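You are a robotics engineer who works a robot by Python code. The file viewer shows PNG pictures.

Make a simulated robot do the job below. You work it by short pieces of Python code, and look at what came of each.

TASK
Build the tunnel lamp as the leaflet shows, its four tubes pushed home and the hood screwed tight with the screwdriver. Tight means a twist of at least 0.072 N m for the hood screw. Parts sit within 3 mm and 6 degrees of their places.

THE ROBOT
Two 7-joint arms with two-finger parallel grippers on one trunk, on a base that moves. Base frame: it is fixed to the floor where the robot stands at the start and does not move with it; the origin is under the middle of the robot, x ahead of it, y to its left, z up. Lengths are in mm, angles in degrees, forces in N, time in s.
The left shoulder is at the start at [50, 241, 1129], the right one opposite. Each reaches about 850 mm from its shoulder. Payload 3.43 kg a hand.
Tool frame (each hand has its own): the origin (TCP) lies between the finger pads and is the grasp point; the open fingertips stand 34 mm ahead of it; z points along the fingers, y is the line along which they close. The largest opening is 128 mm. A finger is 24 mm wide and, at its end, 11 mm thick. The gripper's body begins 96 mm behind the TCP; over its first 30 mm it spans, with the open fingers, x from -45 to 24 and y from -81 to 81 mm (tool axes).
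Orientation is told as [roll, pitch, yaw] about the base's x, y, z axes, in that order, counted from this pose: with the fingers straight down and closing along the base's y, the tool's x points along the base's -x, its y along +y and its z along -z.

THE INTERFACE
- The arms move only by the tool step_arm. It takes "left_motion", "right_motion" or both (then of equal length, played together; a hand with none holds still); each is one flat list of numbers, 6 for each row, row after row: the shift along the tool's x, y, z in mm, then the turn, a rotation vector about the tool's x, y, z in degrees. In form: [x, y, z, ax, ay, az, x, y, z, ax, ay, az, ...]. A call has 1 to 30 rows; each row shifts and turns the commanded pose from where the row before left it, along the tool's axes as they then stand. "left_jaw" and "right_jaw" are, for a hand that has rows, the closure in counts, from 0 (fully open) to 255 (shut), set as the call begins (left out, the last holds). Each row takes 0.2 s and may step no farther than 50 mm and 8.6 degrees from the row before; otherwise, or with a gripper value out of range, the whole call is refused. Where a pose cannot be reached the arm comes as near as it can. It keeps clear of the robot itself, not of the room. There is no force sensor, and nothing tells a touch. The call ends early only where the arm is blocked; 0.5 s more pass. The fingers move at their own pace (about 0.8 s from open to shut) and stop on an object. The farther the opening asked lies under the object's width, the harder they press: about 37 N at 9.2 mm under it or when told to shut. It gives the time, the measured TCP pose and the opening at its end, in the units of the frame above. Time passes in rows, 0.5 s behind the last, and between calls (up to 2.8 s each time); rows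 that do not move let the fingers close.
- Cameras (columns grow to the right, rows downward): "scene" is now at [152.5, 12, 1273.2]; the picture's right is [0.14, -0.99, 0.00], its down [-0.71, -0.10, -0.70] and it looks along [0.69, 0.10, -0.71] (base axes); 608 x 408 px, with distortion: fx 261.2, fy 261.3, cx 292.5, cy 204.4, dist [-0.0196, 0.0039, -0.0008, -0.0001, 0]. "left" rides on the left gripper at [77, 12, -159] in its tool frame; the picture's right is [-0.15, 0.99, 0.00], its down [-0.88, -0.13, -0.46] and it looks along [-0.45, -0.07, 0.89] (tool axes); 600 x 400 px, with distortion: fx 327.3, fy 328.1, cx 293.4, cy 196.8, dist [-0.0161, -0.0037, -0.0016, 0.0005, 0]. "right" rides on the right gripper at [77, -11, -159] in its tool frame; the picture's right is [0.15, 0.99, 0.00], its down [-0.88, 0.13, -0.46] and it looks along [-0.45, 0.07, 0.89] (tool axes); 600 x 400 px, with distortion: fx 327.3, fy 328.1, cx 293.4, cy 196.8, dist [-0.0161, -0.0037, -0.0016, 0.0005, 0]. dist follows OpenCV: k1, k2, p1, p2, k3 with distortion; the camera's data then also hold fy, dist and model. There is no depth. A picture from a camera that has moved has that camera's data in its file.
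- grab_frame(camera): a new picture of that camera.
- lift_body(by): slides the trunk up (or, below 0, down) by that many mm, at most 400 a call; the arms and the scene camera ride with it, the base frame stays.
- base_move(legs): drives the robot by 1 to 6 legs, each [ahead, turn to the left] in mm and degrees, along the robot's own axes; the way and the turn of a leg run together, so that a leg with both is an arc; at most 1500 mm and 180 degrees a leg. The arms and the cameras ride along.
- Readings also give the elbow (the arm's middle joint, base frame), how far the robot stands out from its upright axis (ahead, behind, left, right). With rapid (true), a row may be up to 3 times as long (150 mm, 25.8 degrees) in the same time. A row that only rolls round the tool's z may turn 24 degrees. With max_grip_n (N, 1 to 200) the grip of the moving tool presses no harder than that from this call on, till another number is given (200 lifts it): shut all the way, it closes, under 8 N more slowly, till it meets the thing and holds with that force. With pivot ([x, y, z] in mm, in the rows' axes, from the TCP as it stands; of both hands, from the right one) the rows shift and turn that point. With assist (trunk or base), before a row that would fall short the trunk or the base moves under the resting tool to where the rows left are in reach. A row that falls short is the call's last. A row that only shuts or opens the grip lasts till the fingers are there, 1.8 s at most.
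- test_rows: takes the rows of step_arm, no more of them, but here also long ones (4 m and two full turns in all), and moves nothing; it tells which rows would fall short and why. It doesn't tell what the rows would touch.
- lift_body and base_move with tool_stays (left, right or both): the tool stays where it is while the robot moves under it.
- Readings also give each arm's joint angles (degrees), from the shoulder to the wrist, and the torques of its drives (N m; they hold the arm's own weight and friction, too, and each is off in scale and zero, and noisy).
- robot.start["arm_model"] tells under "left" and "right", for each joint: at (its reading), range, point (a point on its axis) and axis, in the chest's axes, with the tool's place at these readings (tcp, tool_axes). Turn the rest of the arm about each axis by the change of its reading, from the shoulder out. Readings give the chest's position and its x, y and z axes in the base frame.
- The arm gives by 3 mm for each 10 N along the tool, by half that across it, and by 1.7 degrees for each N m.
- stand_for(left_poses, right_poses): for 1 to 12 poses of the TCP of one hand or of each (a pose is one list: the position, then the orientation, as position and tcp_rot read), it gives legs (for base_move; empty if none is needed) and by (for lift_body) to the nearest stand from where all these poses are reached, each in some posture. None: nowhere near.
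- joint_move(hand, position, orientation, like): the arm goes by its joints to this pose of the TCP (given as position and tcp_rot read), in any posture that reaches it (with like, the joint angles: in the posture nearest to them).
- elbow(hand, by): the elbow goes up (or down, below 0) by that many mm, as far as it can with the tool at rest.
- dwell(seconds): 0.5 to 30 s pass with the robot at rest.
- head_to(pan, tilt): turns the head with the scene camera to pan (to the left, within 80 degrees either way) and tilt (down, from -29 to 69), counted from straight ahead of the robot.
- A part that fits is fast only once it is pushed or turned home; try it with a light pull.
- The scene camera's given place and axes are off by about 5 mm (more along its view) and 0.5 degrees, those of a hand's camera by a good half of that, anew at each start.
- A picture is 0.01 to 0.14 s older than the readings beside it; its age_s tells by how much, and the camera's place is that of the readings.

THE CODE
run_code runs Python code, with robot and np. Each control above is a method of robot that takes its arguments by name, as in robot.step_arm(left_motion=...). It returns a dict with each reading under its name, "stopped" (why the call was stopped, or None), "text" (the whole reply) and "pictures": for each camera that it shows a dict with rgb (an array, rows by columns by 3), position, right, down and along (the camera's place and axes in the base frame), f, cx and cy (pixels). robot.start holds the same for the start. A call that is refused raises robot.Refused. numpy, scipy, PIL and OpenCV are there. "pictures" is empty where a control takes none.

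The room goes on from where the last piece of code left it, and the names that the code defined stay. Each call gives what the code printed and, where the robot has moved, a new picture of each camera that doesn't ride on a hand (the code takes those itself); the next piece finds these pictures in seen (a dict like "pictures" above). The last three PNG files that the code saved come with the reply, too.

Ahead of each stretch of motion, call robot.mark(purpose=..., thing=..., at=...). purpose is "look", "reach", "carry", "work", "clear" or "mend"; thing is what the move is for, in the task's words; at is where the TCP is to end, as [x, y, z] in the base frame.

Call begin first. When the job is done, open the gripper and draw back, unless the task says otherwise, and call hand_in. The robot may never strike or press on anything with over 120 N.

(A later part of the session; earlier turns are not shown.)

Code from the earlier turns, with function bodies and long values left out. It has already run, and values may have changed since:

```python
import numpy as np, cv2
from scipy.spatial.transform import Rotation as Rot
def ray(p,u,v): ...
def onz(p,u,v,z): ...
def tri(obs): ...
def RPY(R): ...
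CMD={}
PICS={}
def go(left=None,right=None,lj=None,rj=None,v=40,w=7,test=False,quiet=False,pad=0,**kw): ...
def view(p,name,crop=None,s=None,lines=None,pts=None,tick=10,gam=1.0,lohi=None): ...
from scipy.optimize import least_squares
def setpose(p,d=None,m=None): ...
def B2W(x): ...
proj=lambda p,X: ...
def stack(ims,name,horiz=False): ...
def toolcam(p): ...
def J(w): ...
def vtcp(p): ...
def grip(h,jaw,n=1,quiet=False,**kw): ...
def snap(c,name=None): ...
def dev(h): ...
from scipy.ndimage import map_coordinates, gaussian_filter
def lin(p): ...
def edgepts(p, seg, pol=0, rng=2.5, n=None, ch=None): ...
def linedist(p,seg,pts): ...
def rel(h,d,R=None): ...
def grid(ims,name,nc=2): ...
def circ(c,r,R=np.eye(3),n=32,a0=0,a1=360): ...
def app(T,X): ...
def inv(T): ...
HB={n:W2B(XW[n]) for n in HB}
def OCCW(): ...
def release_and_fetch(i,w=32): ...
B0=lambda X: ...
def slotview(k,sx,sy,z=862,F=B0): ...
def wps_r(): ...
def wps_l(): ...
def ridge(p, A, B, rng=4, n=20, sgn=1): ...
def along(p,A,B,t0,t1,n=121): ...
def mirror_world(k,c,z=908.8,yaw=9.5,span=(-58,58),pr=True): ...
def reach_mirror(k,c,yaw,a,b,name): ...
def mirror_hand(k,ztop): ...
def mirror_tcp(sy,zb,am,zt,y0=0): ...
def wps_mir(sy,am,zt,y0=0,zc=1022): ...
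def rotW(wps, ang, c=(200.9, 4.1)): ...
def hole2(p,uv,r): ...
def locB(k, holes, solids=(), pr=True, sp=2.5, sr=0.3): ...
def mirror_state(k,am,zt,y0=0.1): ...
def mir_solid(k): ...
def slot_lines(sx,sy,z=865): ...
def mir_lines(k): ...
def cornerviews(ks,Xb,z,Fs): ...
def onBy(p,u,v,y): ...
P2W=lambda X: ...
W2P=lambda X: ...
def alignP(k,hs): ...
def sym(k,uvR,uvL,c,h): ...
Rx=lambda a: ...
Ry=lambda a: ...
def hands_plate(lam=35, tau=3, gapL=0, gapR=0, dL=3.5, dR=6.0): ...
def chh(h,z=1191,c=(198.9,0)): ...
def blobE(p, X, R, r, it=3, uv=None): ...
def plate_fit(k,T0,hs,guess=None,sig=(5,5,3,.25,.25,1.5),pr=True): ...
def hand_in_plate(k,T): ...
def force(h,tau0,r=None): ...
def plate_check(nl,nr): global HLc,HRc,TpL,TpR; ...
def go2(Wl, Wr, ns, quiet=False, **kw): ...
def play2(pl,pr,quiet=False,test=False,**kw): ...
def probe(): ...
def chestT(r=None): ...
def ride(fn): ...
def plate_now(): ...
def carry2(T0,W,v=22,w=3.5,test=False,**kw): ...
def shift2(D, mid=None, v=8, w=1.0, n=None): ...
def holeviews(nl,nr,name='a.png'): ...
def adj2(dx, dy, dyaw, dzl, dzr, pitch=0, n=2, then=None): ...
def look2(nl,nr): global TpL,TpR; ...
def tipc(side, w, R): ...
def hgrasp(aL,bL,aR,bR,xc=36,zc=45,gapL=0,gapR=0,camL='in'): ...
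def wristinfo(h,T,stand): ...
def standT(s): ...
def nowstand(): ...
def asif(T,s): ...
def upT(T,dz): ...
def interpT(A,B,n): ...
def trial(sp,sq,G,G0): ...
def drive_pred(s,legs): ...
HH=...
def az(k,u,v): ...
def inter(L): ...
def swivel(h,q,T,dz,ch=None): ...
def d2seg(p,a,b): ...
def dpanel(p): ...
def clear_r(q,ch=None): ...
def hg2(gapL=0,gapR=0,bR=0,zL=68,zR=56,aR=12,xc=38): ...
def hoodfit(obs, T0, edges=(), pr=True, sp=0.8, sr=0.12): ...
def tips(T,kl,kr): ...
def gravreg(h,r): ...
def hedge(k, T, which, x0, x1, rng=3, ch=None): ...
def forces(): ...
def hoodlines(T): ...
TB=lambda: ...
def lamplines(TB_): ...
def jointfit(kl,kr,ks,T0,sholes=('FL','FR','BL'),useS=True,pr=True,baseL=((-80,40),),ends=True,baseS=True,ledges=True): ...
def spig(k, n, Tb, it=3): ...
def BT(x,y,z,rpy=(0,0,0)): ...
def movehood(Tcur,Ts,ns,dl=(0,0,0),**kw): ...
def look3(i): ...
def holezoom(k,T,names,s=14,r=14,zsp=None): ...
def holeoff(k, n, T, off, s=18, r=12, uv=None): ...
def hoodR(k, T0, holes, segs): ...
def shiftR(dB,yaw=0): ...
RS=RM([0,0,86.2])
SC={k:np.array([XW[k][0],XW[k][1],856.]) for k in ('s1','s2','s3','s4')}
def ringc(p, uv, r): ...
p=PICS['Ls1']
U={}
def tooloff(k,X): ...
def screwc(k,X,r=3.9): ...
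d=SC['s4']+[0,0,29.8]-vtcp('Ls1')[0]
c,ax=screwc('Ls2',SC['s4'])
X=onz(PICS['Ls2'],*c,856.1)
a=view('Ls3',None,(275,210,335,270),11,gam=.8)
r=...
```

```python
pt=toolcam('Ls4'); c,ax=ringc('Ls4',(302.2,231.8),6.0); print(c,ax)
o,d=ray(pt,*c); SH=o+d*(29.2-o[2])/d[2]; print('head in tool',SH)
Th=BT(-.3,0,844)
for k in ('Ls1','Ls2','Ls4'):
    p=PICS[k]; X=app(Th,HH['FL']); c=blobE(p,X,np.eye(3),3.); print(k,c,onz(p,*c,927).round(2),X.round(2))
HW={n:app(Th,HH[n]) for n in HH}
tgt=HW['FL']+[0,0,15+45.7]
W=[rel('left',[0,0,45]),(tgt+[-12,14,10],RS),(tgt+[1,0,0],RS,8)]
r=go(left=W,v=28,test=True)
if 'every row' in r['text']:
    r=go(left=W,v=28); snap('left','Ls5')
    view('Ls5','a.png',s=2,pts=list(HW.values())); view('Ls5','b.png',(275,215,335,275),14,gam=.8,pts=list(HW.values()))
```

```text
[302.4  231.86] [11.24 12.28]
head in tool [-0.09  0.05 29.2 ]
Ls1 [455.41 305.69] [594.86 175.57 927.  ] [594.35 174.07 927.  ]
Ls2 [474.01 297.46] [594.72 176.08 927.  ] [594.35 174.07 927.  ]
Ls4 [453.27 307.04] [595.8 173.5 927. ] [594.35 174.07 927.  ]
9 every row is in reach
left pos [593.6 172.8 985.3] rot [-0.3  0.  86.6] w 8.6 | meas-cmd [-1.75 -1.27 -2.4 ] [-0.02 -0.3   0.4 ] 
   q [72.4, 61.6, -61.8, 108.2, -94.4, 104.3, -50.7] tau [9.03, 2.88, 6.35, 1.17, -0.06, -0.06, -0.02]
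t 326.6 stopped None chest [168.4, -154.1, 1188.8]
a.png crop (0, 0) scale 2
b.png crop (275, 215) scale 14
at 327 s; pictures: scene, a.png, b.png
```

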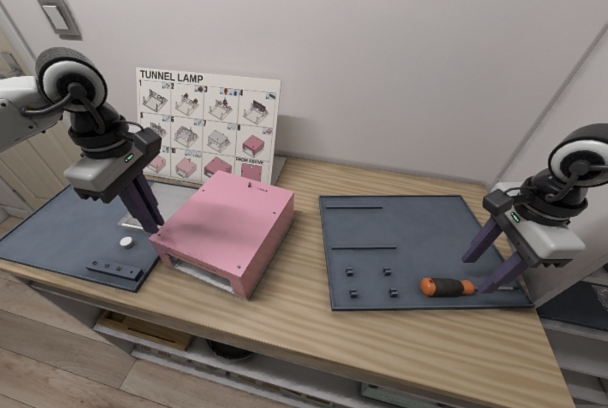

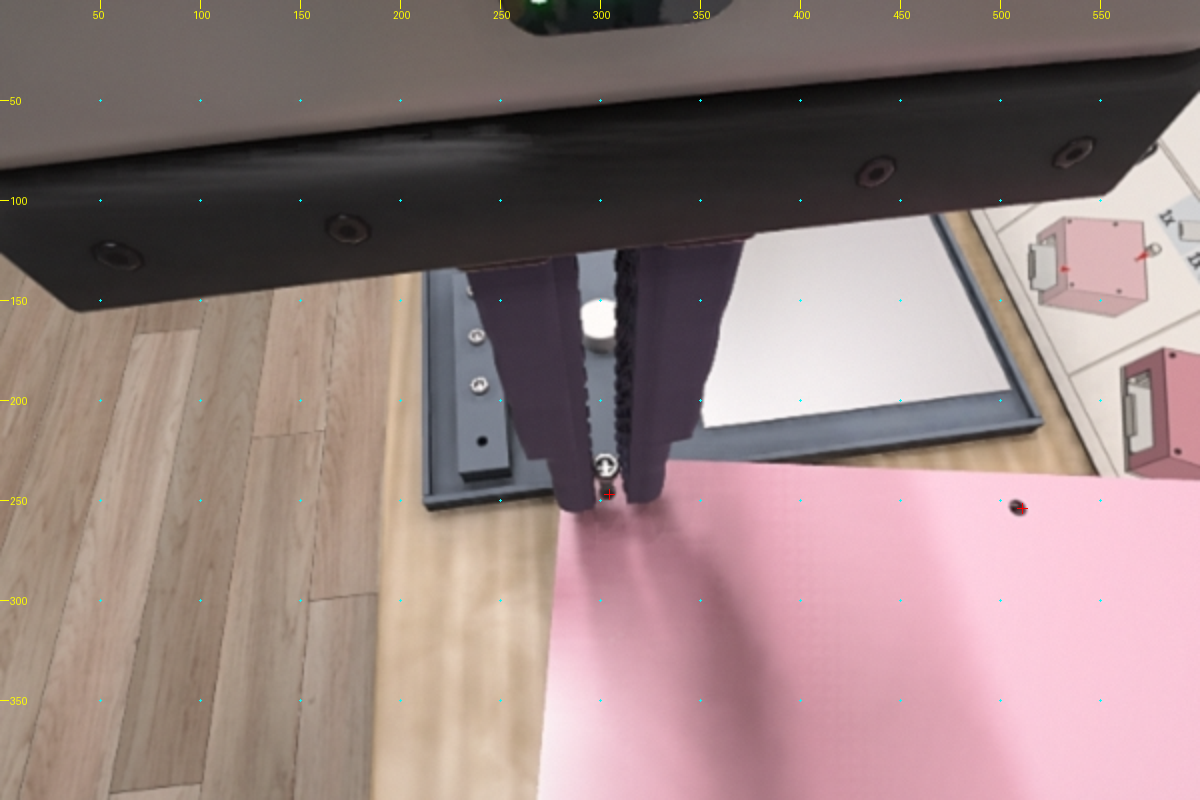

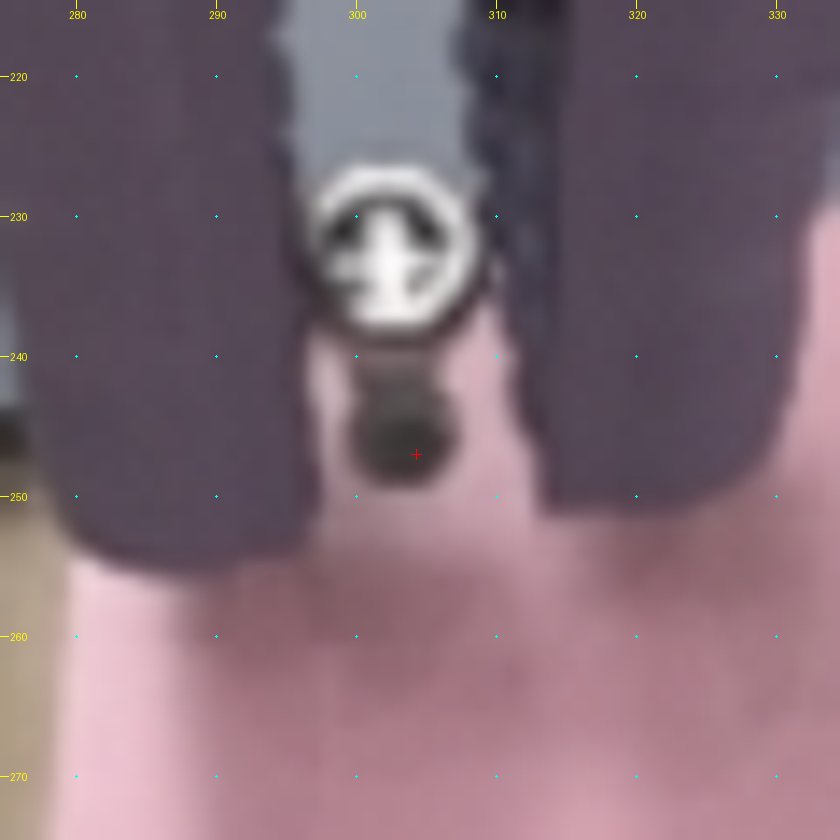

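```python
def darkc(p,uv,r,a0=-30,a1=210):
    # centre of a dark hole of radius r px from the near part of its rim
    if isinstance(p,str): p=PICS[p]
    g=lin(p).mean(2); c=np.array(uv,float); rr=r
    for it in range(3):
        a=np.radians(np.arange(a0,a1,10)); s=np.arange(r-1.8,r+1.8,.1); E=[]
        for t in a:
            pf=map_coordinates(g,[c[1]+s*np.sin(t),c[0]+s*np.cos(t)],order=3); gr=np.gradient(gaussian_filter(pf,3)); i=np.argmax(gr[3:-3])+3; E.append(c+s[i]*np.array([np.cos(t),np.sin(t)]))
        E=np.array(E); x=least_squares(lambda x:np.r_[np.linalg.norm((E-x[:2])*[1,1.04],axis=1)-x[2],(x[2]-r)*1.5],np.r_[c,r],loss='soft_l1',f_scale=.3).x; c=x[:2]; rr=x[2]
    return c,rr
p=PICS['Ls5']; c,rr=darkc(p,(303.3,245.5),4.0); c2=blobE(p,HW['BL'],np.eye(3),2.9); print(c,rr,c2)
for z in (925,926,927,928): print(z,np.linalg.norm(onz(p,*c,z)-onz(p,*c2,z)).round(2),tooloff('Ls5',onz(p,*c,z)).round(2))
print('shank tip px',proj(toolcam('Ls5'),[[-.1,.05,45.7],[-.1,.05,40]]), vtcp('Ls5')[0], RPY(vtcp('Ls5')[1]))
view('Ls2','a.png',(460,283,488,311),22,gam=.7,lines=[circ(onz(PICS['Ls2'],474.0,297.5,927),2.85),(circ(onz(PICS['Ls2'],474.0,297.5,927)-[0,0,2.5],2.85),(0,0,255))])
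```

```text
[303.24 245.45] 4.156973585119843 [508.37 253.5 ]
925 144.31 [-2.34 -0.47 60.35]
926 143.65 [-1.99 -0.43 59.35]
927 142.99 [-1.63 -0.39 58.35]
928 142.33 [-1.28 -0.35 57.34]
shank tip px [[302.71 241.23]
 [302.61 238.13]] [593.15 173.69 985.34] [-0.2  -0.06 86.53]
a.png crop (460, 283) scale 22
at 327 s; pictures: a.png
```

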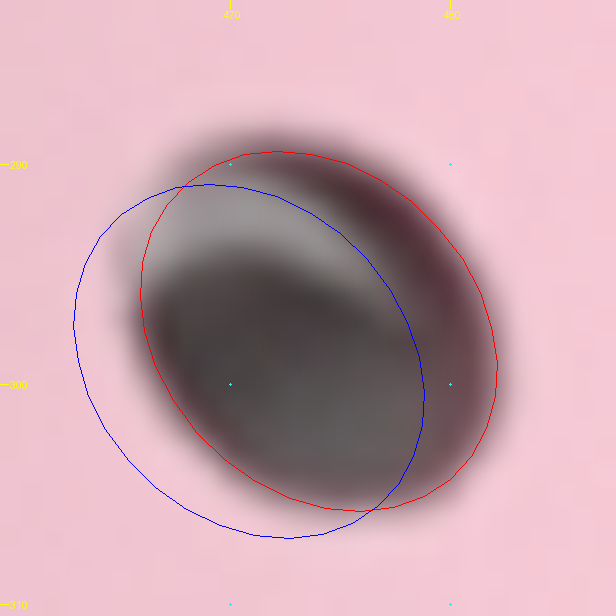

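```python
def tmove(h,d,v=4,**kw):
    return go(**{h:[rel(h,CMD[h][1]@np.array(d,float))]},v=v,quiet=True,**kw)
def holepos(k,guess=None,z=926.2,X=None):
    p=PICS[k]; uv=guess if guess is not None else proj(p,X)[0]
    r=2.95*p['f']/((onz(p,*uv,z)-p['position'])@p['along']); c,rr=darkc(p,uv,r,0,180); Xn=onz(p,*c,z); t=tooloff(k,Xn); print('hole px',c.round(2),round(rr,2),round(r,2),'tool',t.round(2)); return Xn,t
XH=onz(PICS['Ls5'],*c,926.2)
tmove('left',[-1.5,-.55,11.3])
snap('left','Ls6'); print(dev('left')); XH,t=holepos('Ls6',X=XH)
view('Ls6','b.png',(285,222,322,259),22,gam=.7,lines=[circ(XH,2.95)])
```

```text
[-1.3  -0.93 -2.3 ]
hole px [301.06 243.64] 4.49 4.37 tool [ 0.1   1.24 49.32]
b.png crop (285, 222) scale 22
at 328 s; pictures: scene, b.png
```

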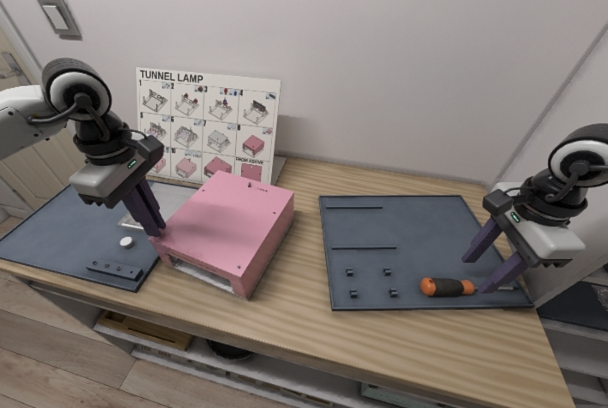

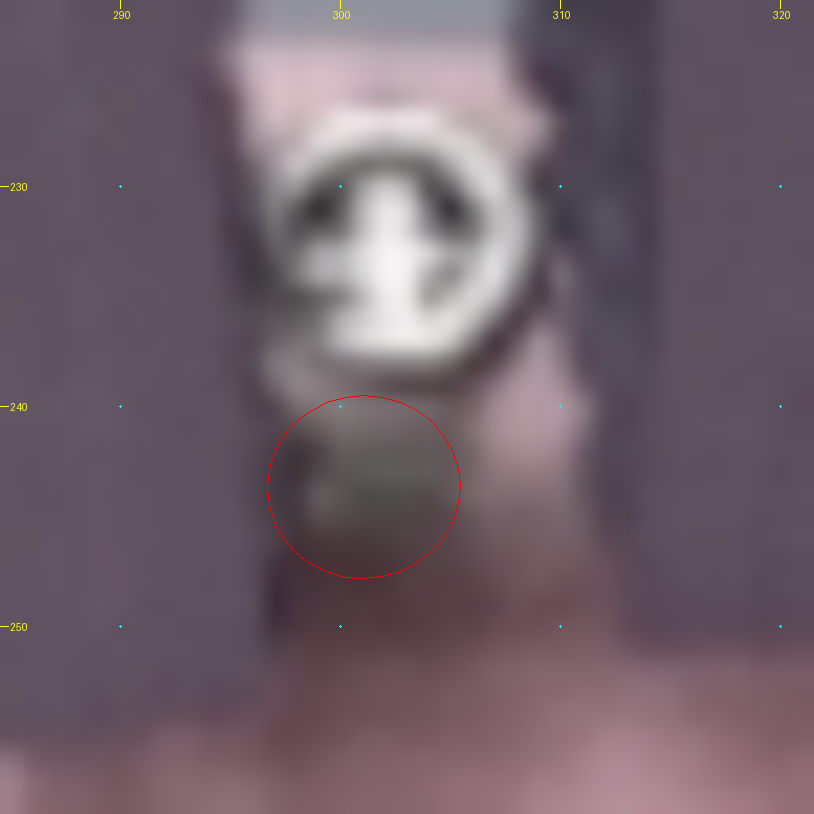

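```python
def fingermask(k,pad=4):
    p=PICS[k]; w=p['st'][p['cam']+'_grip_width']/2+21; pt=toolcam(k); m=np.zeros((400,600),np.uint8)
    for pts in ([[x,y,z] for x in (-12,12) for y in (-w,w) for z in (-96,-8)],[[x,y,z] for x in (-12,12) for y in (-w+7,w-7) for z in (-8,34)],[[x,y,z] for x in (-45,24) for y in (-81,81) for z in (-96,-130)]):
        cv2.fillConvexPoly(m,cv2.convexHull(np.clip(proj(pt,pts),-2000,2000).astype(np.int32)),1)
    return cv2.dilate(m,np.ones((2*pad+1,2*pad+1),np.uint8))
def vissegs(k,A,B,m,step=6,minl=18):
    p=PICS[k]; A=np.array(A,float);B=np.array(B,float); n=int(np.linalg.norm(B-A)/step); P_=A+np.outer(np.linspace(0,1,n+1),B-A); uv=proj(p,P_)
    ok=[(5<u<594 and 5<v<394 and not m[int(v),int(u)] and (X-p['position'])@p['along']>30) for (u,v),X in zip(uv,P_)]; out=[];i=0
    while i<=n:
        if ok[i]:
            j=i
            while j<n and ok[j+1]: j+=1
            if (j-i)*step>=minl: out.append(np.array([P_[i],P_[j]]))
            i=j+1
        else: i+=1
    return out
ZR=926.2
def locH(k,holes=None,extra=None,pr=True,skip=(),xm=None,sz=.8):
    # pose of a hand camera against the hood's roof (edges and open holes); the hood stays at THD
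    p=PICS[k]; setpose(p); m=fingermask(k)
    if xm is not None: m=m|xm
    S_=[]
    for nm,A,B in (('L',[-84,105,83],[148,105,83]),('R',[-84,-105,83],[148,-105,83]),('F',[-87.9,101,83],[-87.9,-101,83]),('B',[152.4,101,83],[152.4,-101,83])):
        if nm not in skip: S_+=[(nm,s) for s in vissegs(k,app(THD,A),app(THD,B),m)]
    pts=[]
    for n in (OPEN if holes is None else holes):
        X=app(THD,HH[n]); u,v=proj(p,X)[0]
        if 10<u<590 and 10<v<390 and not m[int(v),int(u)]: pts.append((X,blobE(p,X,np.eye(3),2.9,it=4)))
    pts+=[(app(THD,HH[n]),np.array(uv)) for n,uv in (extra or {}).items()]
    x=np.zeros(6); t0=vtcp(p)[0]; c0=p['position'].copy()
    def st(x):  # turn about the TCP, not the camera
        return setpose(p,np.r_[x[:3]+Rot.from_rotvec(x[3:],degrees=True).apply(c0-t0)-(c0-t0),x[3:]])
    for rg in (4,1.5):
        E=[edgepts(p,s,0,rg) for nm,s in S_]
        f=lambda x:(st(x),np.concatenate([(proj(p,X)[0]-uv)/.3 for X,uv in pts]+[linedist(p,s,P_)/.25*min(1,np.sqrt(6/len(P_))) for (nm,s),P_ in zip(S_,E)]+[x/np.array([2,2,sz,.12,.12,.3])]))[1]
        s_=least_squares(f,x,loss='soft_l1'); x=s_.x; f(x)
    if pr: print('locH',x.round(2).tolist(),'holes',[np.round(proj(p,X)[0]-uv,1).tolist() for X,uv in pts],[(nm,len(P_),round(float(np.median(linedist(p,s,P_))),2),round(float(np.std(linedist(p,s,P_))),2)) for (nm,s),P_ in zip(S_,E)])
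    return x
OPEN=['FL','FR','BL','BR']; THD=BT(-.3,.3,ZR-83)
locH('Ls5',extra={'FL':(303.24,245.45)}); print(tooloff('Ls5',app(THD,HH['FL'])).round(2))
locH('Ls5'); print(tooloff('Ls5',app(THD,HH['FL'])).round(2))
locH('Ls6'); print(tooloff('Ls6',app(THD,HH['FL'])).round(2))
```

```text
locH [0.47, -1.37, 0.27, -0.01, -0.03, 0.22] holes [[0.1, -0.1], [0.0, -0.0]] [('L', 81, 0.0, 0.33), ('F', 41, -0.01, 0.12)]
[-2.03 -0.45 59.41]
locH [0.45, -1.39, 0.28, -0.01, -0.03, 0.23] holes [[0.1, -0.1]] [('L', 81, 0.02, 0.33), ('F', 41, -0.01, 0.12)]
[-2.05 -0.46 59.42]
locH [0.7, -0.21, -1.67, 0.01, 0.03, 0.21] holes [[-0.1, -0.1]] [('L', 82, -0.02, 0.24), ('F', 39, 0.02, 0.11)]
[-0.66  0.63 47.66]
at 328 s; pictures: none, as the robot has not moved
```

```python
f0=forces()[0]
tmove('left',[-.2,.3,7],v=2.5)
snap('left','Ls7'); print(dev('left'),(forces()[0]-f0).round(1)); locH('Ls7'); print(tooloff('Ls7',app(THD,HH['FL'])).round(2), ringc('Ls7',(302.2,231.8),6.0))
view('Ls7','b.png',(285,215,322,259),20,gam=.7,lines=[circ(app(THD,HH['FL']),2.95)])
```

```text
[-1.71  0.15  1.2 ] [0.1 0.1 2.5]
locH [-0.53, -0.35, -2.18, 0.01, 0.05, 0.17] holes [[-0.1, -0.1]] [('L', 81, -0.01, 0.24), ('F', 40, -0.01, 0.13)]
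[ 0.79  0.29 42.48] (array([302.29, 231.7 ]), array([10.6 , 13.37]))
b.png crop (285, 215) scale 20
at 329 s; pictures: scene, b.png
```

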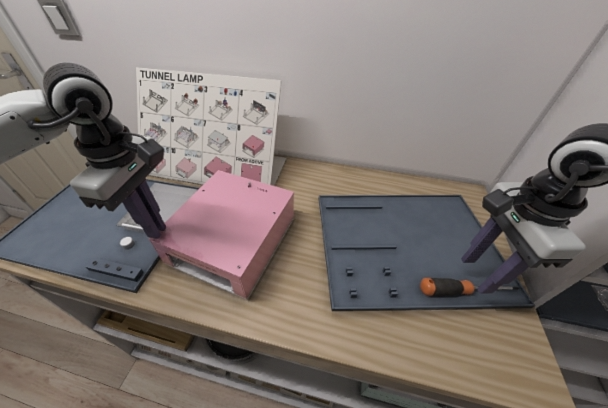

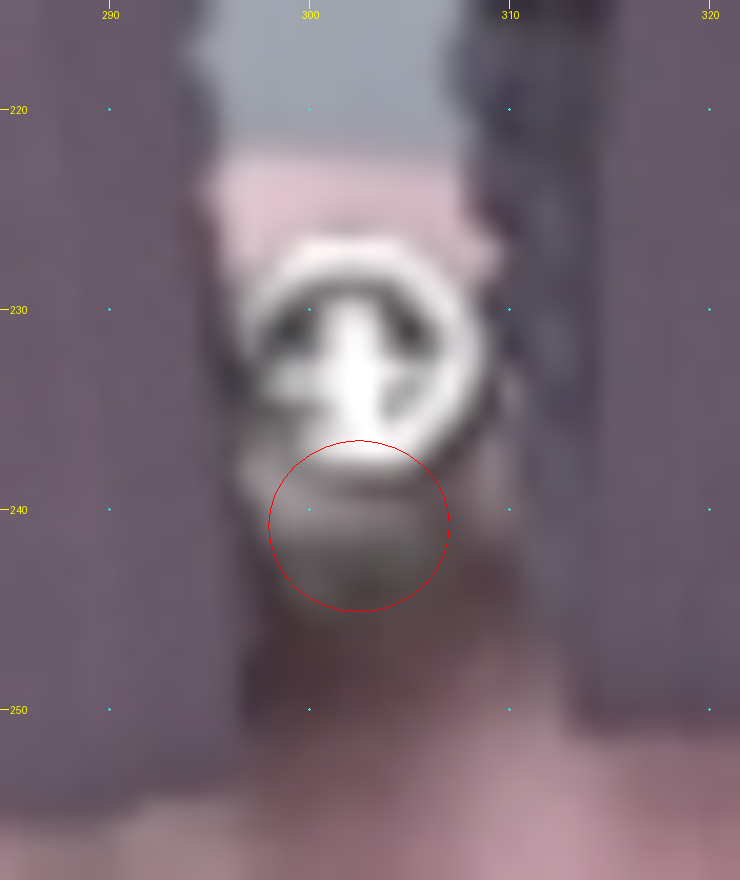

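```python
tmove('left',[1.2,0.1,0.5],v=.7)
snap('left','Ls8'); print(dev('left'),(forces()[0]-f0).round(1)); locH('Ls8'); print(tooloff('Ls8',app(THD,HH['FL'])).round(2), ringc('Ls8',(302.2,231.8),6.0))
view('Ls8','b.png',(285,215,322,259),20,gam=.7,lines=[circ(app(THD,HH['FL']),2.95)])
```

```text
[0.17 0.34 0.9 ] [-0.3  0.4  3.6]
locH [-1.13, 1.11, -1.44, 0.01, 0.05, 0.12] holes [[-0.1, -0.1]] [('L', 75, -0.01, 0.17), ('F', 41, 0.0, 0.13)]
[-0.38  0.44 42.37] (array([302.95, 231.75]), array([11.5 , 12.79]))
b.png crop (285, 215) scale 20
at 330 s; pictures: scene, b.png
```

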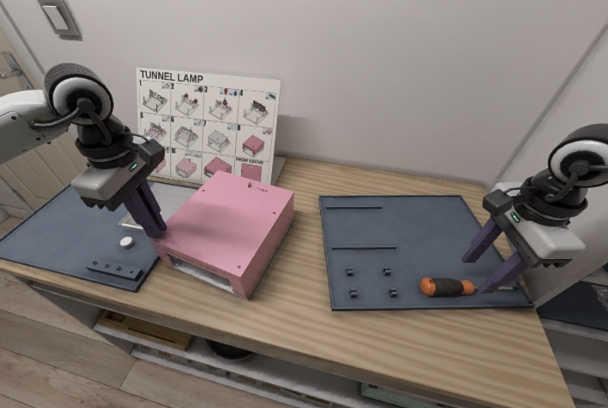

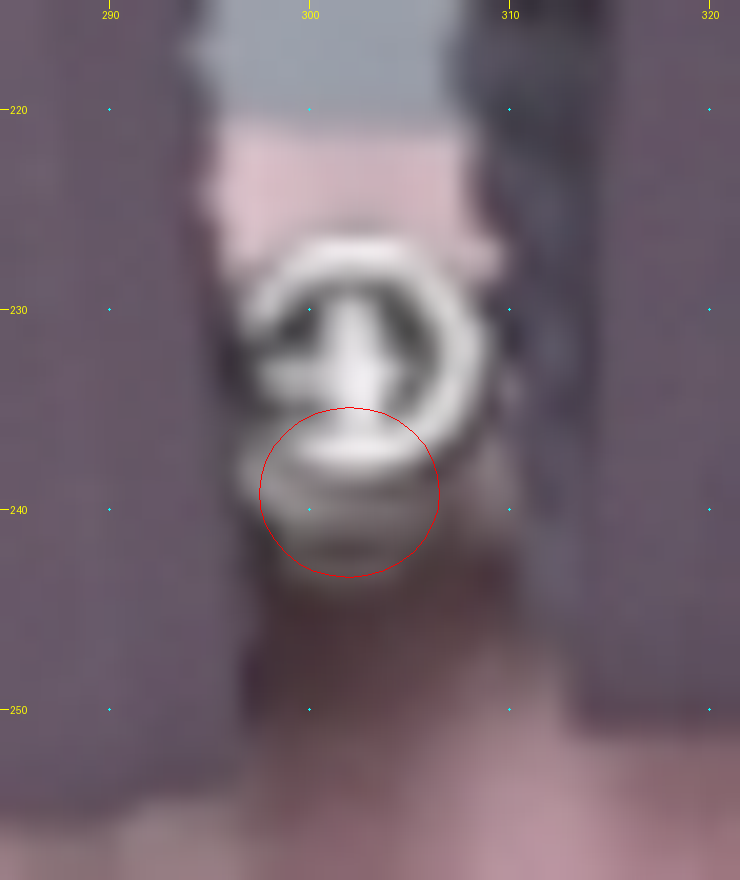

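```python
cands=[]
for k,p in PICS.items():
    if p['cam']=='scene' or 'st' not in p or not(100<p['st']['clock']<283): continue
    for n in HB:
        X=B2W(HB[n]); d=X-np.array(p['position']); z=d@np.array(p['along'])
        if z<50: continue
        u,v=proj(p,X)[0]
        if 20<u<580 and 140<v<385 and not fingermask(k)[int(v),int(u)]: cands.append((round(z),round(np.degrees(np.arccos(-d[2]/np.linalg.norm(d)))),k,n,round(u),round(v),p['st']['clock']))
cands.sort(); print(cands[:24])
grid([view(k,None,(u-22,v-22,u+22,v+22),7.5,gam=.8) for z,a,k,n,u,v,t in cands[:16]],'a.png',4)
```

```text
[(96, 73, 'Lj3', 'pBL', 491, 179, 168.0), (96, 74, 'Lj2', 'pBL', 504, 178, 166.5), (106, 75, 'Rp9', 'pFL', 94, 192, 260.3), (112, 73, 'Lk1', 'pBL', 402, 192, 187.1), (122, 74, 'Lf1', 'pBR', 201, 222, 106.9), (144, 37, 'Li5', 'pFR', 579, 372, 151.6), (146, 1, 'Rn7', 'pFR', 311, 363, 233.9), (147, 23, 'Lp15', 'pFL', 169, 252, 270.9), (147, 23, 'Lq0', 'pFL', 169, 252, 270.9), (147, 37, 'Li4', 'pFR', 575, 364, 150.7), (149, 8, 'Rm8', 'pFL', 259, 357, 219.1), (152, 22, 'Lp14', 'pFL', 169, 255, 269.5), (153, 21, 'Lp13', 'pFL', 163, 262, 268.6), (155, 8, 'Lq2', 'pFR', 120, 375, 281.1), (161, 1, 'Rn6', 'pFR', 311, 363, 232.3), (164, 7, 'Rm7', 'pFL', 263, 358, 217.6), (164, 80, 'Lk3', 'pFR', 198, 198, 190.0), (168, 18, 'Lp12', 'pFL', 142, 273, 267.0), (169, 1, 'Rn5', 'pFR', 312, 363, 230.9), (169, 13, 'Lq1', 'pFL', 141, 318, 273.4), (171, 1, 'Rn4', 'pFR', 313, 368, 229.9), (172, 6, 'Rm6', 'pFL', 267, 359, 216.1), (175, 41, 'Le6', 'pBR', 137, 270, 100.5), (175, 41, 'Le7', 'pBR', 137, 268, 101.4)]
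at 330 s; pictures: a.png
```

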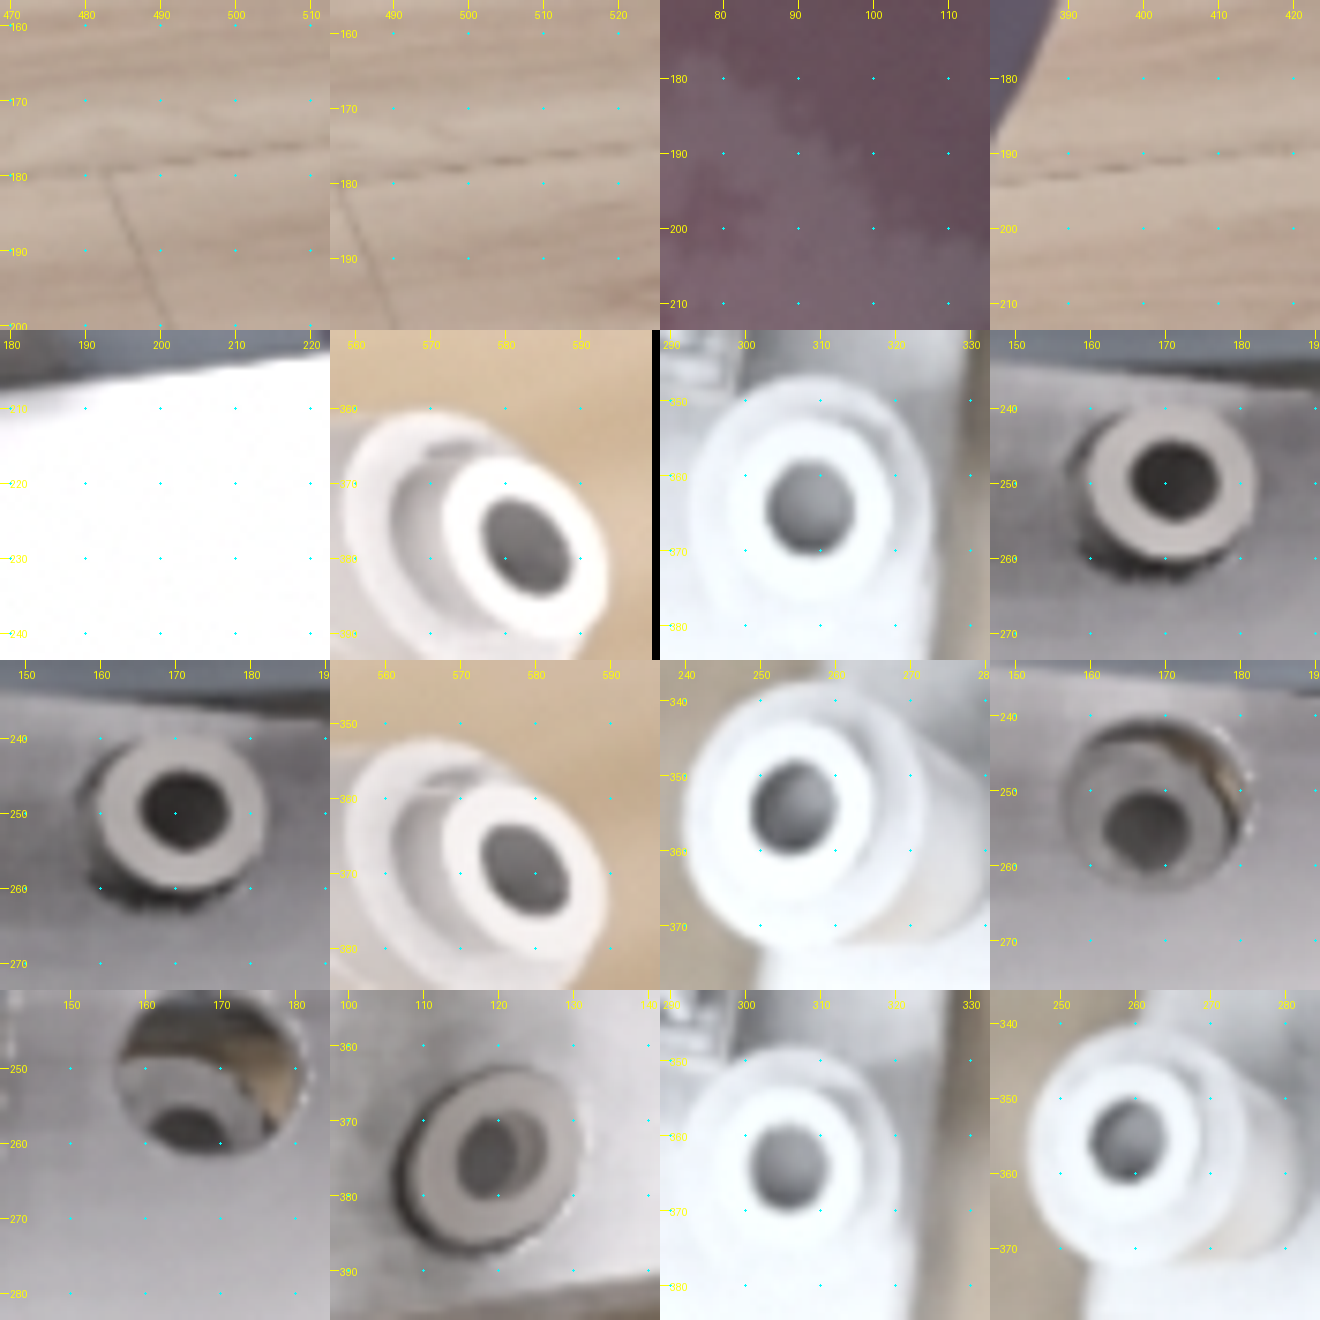

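```python
def ho(k,uv,off,th=2.6,r=13,s=20,z=926.2):
    p=PICS[k]; X=onz(p,*uv,z)
    return view(k,None,(uv[0]-r,uv[1]-r,uv[0]+r,uv[1]+r),s,gam=.8,lines=[circ(X,2.95),(circ(X-[0,0,th],2.95),(0,0,255)),(circ(X-[0,0,th]+[off[0],off[1],0],2.6),(0,255,0))])
for k in ('Lhd9','Ls1','Ls2'): setpose(PICS[k])
off=(.5,-.75)
grid([ho('Lhd9',(102.5,344.1),off),ho('Ls1',(455.0,305.5),off),ho('Ls2',(473.7,297.3),off),ho('Ls4',(453,306.8),off)],'a.png',2)
```

```text
at 330 s; pictures: a.png
```

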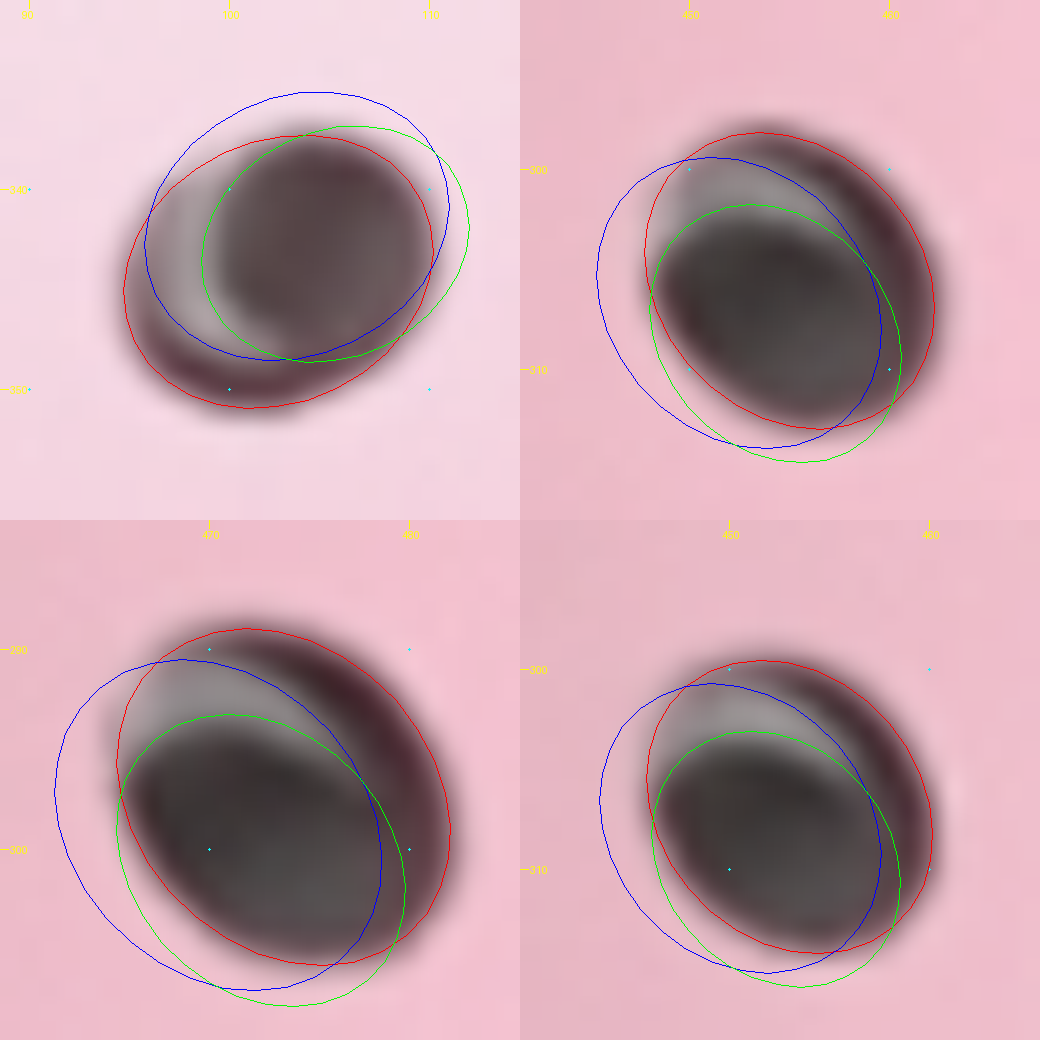

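```python
tmove('left',[.9,-.7,-1.0],v=.8)
snap('left','Ls9'); print(dev('left'),(forces()[0]-f0).round(1)); locH('Ls9'); print(tooloff('Ls9',app(THD,HH['FL'])).round(2))
stack([view(k,None,(288,218,318,252),14,gam=.7) for k in ('Ls6','Ls8','Ls9')],'b.png',True)
```

```text
[-1.27  0.29 -1.1 ] [-0.1  0.4  1.7]
locH [-0.64, -0.39, -1.16, 0.01, 0.05, 0.32] holes [[-0.1, -0.2]] [('L', 75, -0.01, 0.16), ('F', 41, 0.0, 0.17)]
[-1.61  0.63 42.09]
at 331 s; pictures: scene, b.png
```

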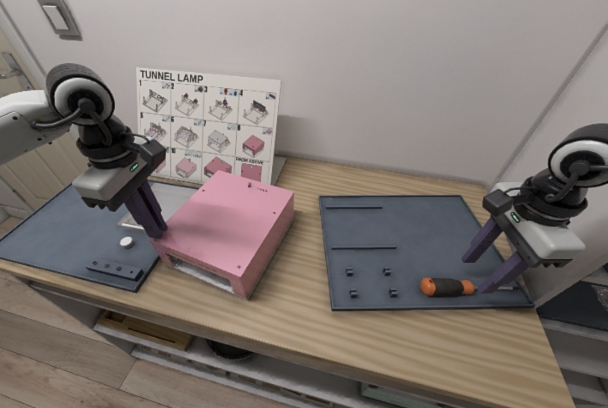

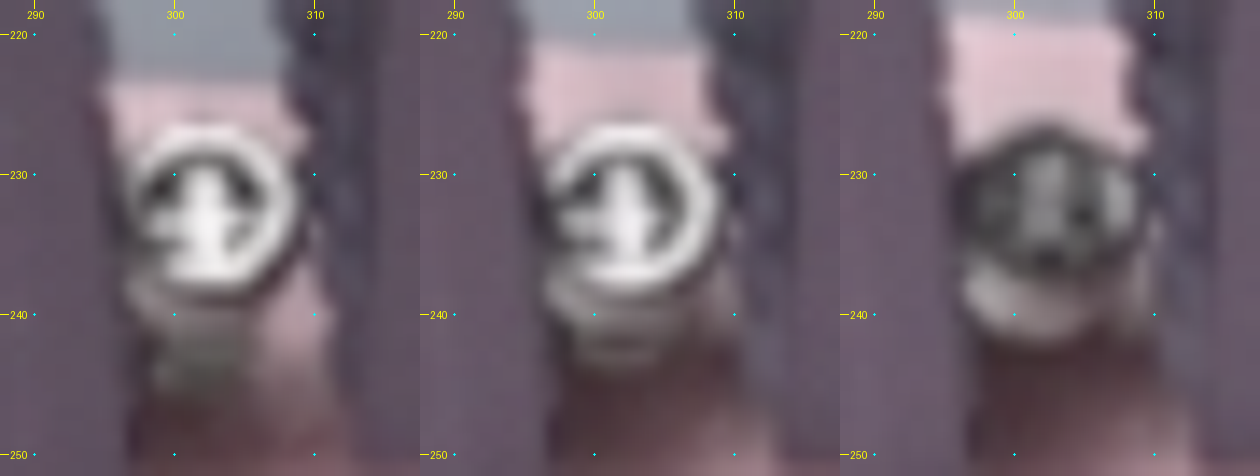

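```python
robot.mark(purpose='mend',thing='hood screw',at=CMD['left'][0].tolist())
R_=CMD['left'][1]
go(left=[rel('left',R_@[-1.9,0,.3]),rel('left',R_@[-2.0,0,-1.6])],v=.9,quiet=True)
snap('left','Ls10'); print(dev('left'),(forces()[0]-f0).round(1)); locH('Ls10'); print(tooloff('Ls10',app(THD,HH['FL'])).round(2))
stack([view(k,None,(288,218,318,252),14,gam=.7) for k in ('Ls5','Ls6','Ls10')],'b.png',True)
```

```text
[-2.   -0.31 -2.  ] [ 0.3 -0.6 -1.5]
locH [-1.11, -1.32, -2.05, -0.0, 0.03, 0.22] holes [[-0.1, -0.2]] [('L', 78, -0.03, 0.16), ('F', 40, -0.01, 0.14)]
[-0.93  0.74 42.26]
at 332 s; pictures: scene, b.png
```

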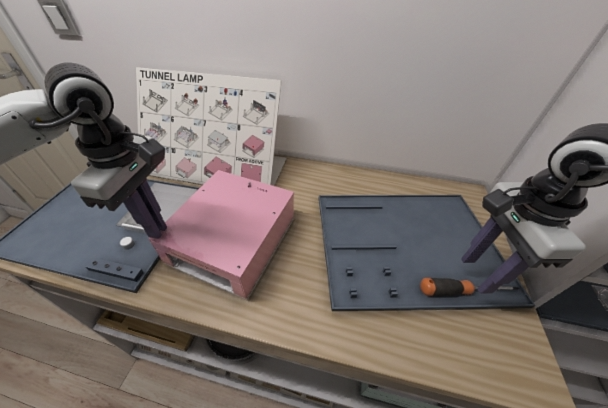

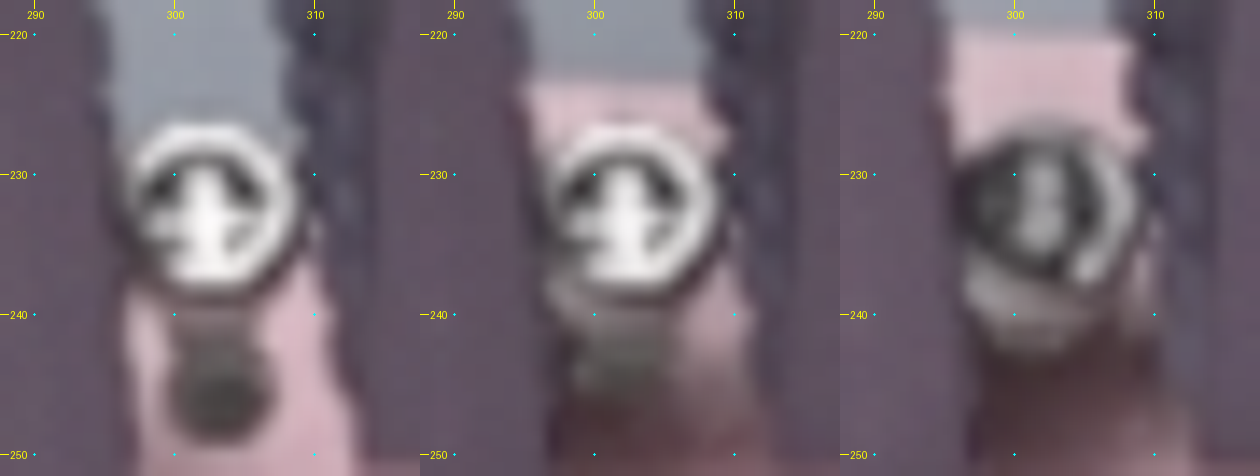

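```python
go(left=[rel('left',R_@[-1.6,0,0]),rel('left',R_@[-1.7,0,-1.4])],v=.9,quiet=True)
snap('left','Ls11'); print(dev('left'),(forces()[0]-f0).round(1)); locH('Ls11'); print(tooloff('Ls11',app(THD,HH['FL'])).round(2))
stack([view(k,None,(288,218,318,252),14,gam=.7) for k in ('Ls7','Ls10','Ls11')],'b.png',True)
```

```text
[-1.22  0.8  -1.4 ] [ 0.3 -0.5 -1.5]
locH [0.07, -1.58, -1.96, -0.0, 0.02, 0.46] holes [[-0.1, -0.2]] [('L', 81, -0.03, 0.2), ('F', 40, 0.03, 0.12)]
[ 0.66  0.31 43.49]
at 334 s; pictures: scene, b.png
```

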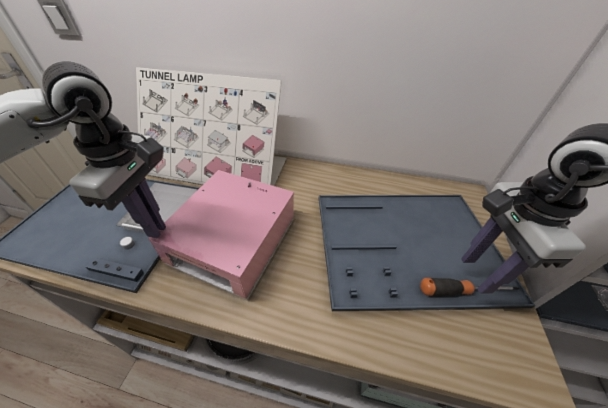

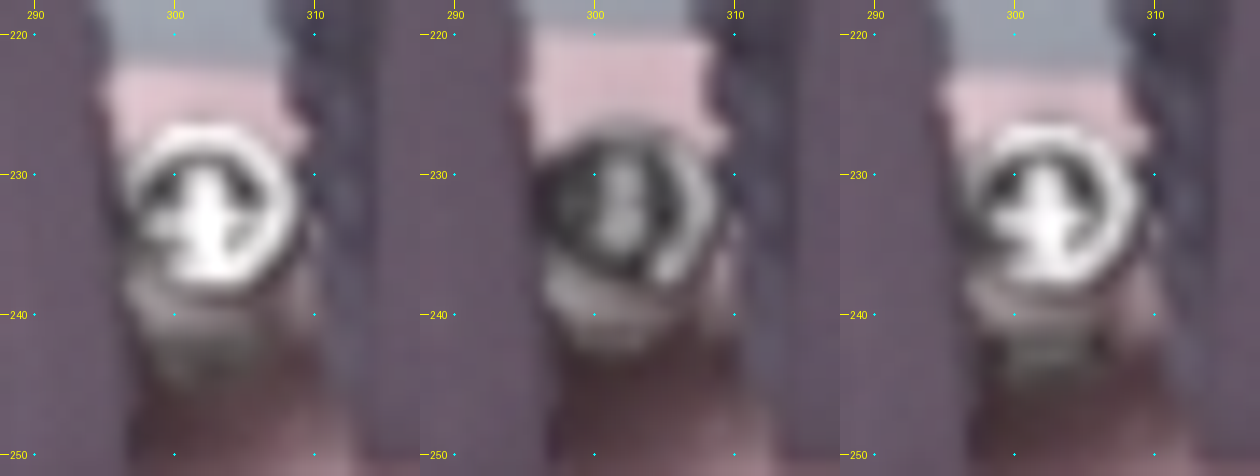

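```python
go(left=[rel('left',R_@[2.8,-.7,-.2])],v=1.5,quiet=True)
snap('left','Ls12'); print(dev('left'),(forces()[0]-f0).round(1)); locH('Ls12'); print(tooloff('Ls12',app(THD,HH['FL'])).round(2))
stack([view(k,None,(288,218,318,252),14,gam=.7) for k in ('Ls8','Ls11','Ls12')],'b.png',True)
```

```text
[-1.33 -0.06 -0.3 ] [ 0.1  0.5 -0.5]
locH [-1.63, -0.75, -1.0, 0.0, 0.02, 0.43] holes [[-0.1, -0.1]] [('L', 74, 0.02, 0.21), ('F', 39, 0.0, 0.13)]
[-1.42  0.6  44.31]
at 334 s; pictures: scene, b.png
```

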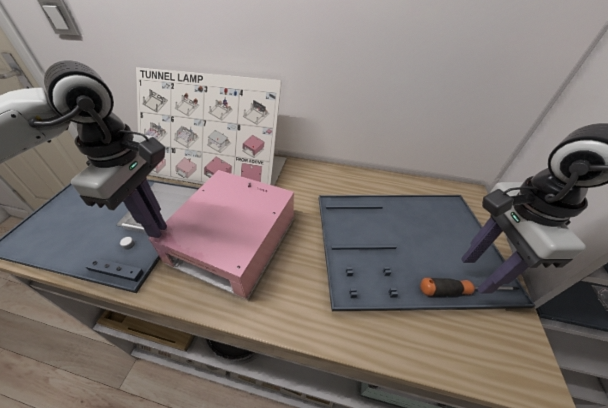

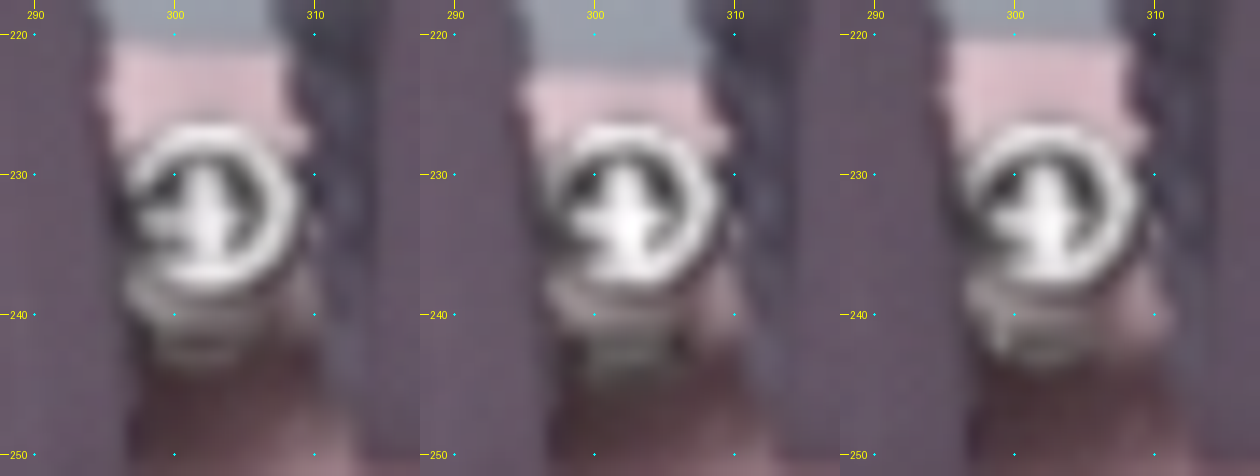

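```python
robot.mark(purpose='carry',thing='hood screw',at=(CMD['left'][0]-[0,0,7]).tolist())
tmove('left',[0,0,7],v=2.2)
snap('left','Ls13'); print(dev('left'),(forces()[0]-f0).round(1)); locH('Ls13'); print(tooloff('Ls13',app(THD,HH['FL'])).round(2))
stack([view(k,None,(288,212,318,252),14,gam=.7) for k in ('Ls7','Ls12','Ls13')],'b.png',True)
```

```text
[-0.63 -0.16 -2.2 ] [-1.1  0.6  0.3]
locH [0.23, 0.2, -1.64, 0.02, 0.04, 0.29] holes [[-0.1, 0.0]] [('L', 74, -0.01, 0.14), ('F', 42, -0.02, 0.15)]
[-1.22  0.35 37.37]
at 336 s; pictures: scene, b.png
```

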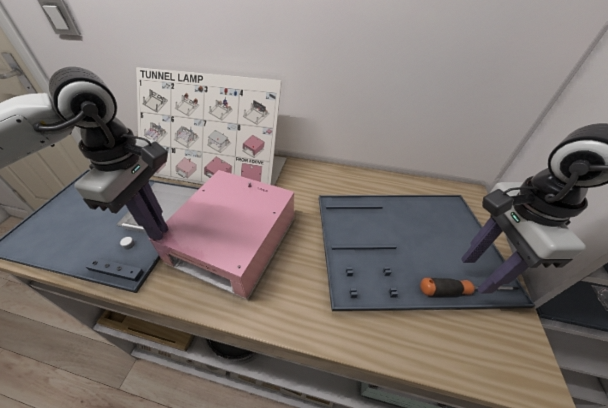

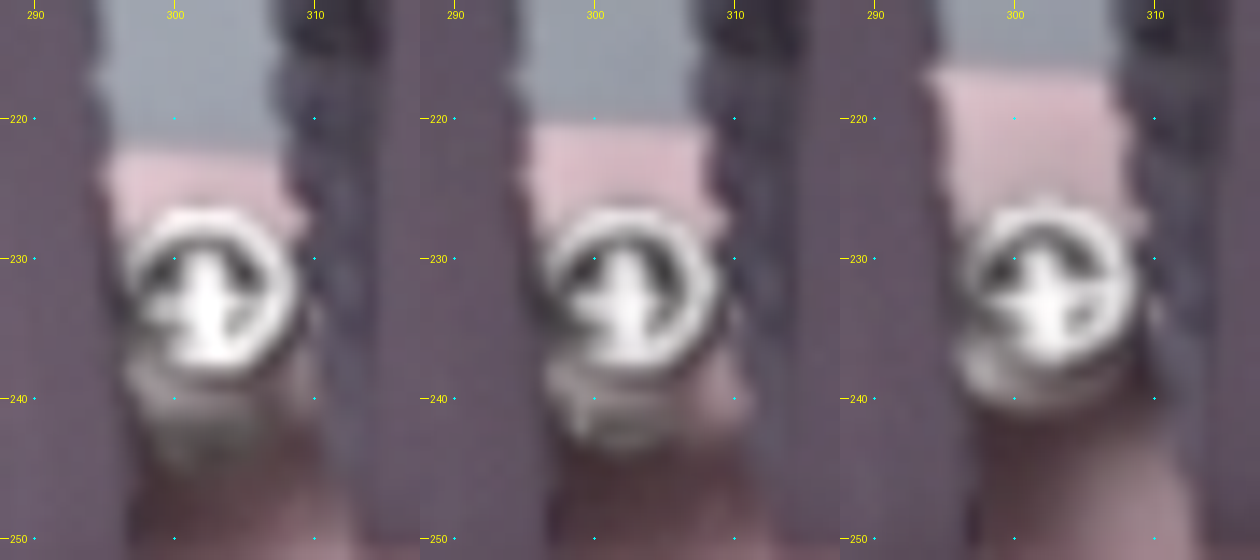

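```python
robot.mark(purpose='clear',thing='hood screw',at=(CMD['left'][0]+[0,0,12]).tolist())
grip('left',J(17)); snap('left','Ls14')
go(left=[rel('left',[0,0,14])],v=7,quiet=True); snap('left','Ls15'); snap('scene','Ss15')
OPEN=['FR','BL','BR']
for k in ('Ls14','Ls15'):
    locH(k); X=app(THD,HH['FL']); c,ax=screwc(k,X+[.5,-.8,8]); print(c,ax,[ (onz(PICS[k],*c,ZR+h)-X).round(2) for h in (5,7,9)])
stack([view(k,None,(284,212,322,256),12,gam=.7) for k in ('Ls14','Ls15')]+[view('Ss15',None,(148,222,172,248),20,gam=.7)],'b.png',True)
```

```text
left width 17.3 None t 336.1
locH [-0.62, 0.41, -2.17, 0.0, 0.03, 0.22] holes [[-0.1, -0.1]] [('L', 71, -0.01, 0.14), ('F', 42, 0.01, 0.2)]
[301.83 231.08] [11.52 12.24] [array([0.32, 0.31, 5.  ]), array([ 0.18, -0.49,  7.  ]), array([ 0.05, -1.3 ,  9.  ])]
locH [-0.78, -1.02, -1.37, 0.01, 0.06, 0.27] holes [[-0.1, -0.1]] [('L', 78, -0.01, 0.27), ('F', 38, -0.02, 0.3)]
[302.38 239.24] [11.03 11.51] [array([0.36, 0.29, 5.  ]), array([ 0.24, -0.47,  7.  ]), array([ 0.11, -1.22,  9.  ])]
at 337 s; pictures: scene, b.png
```

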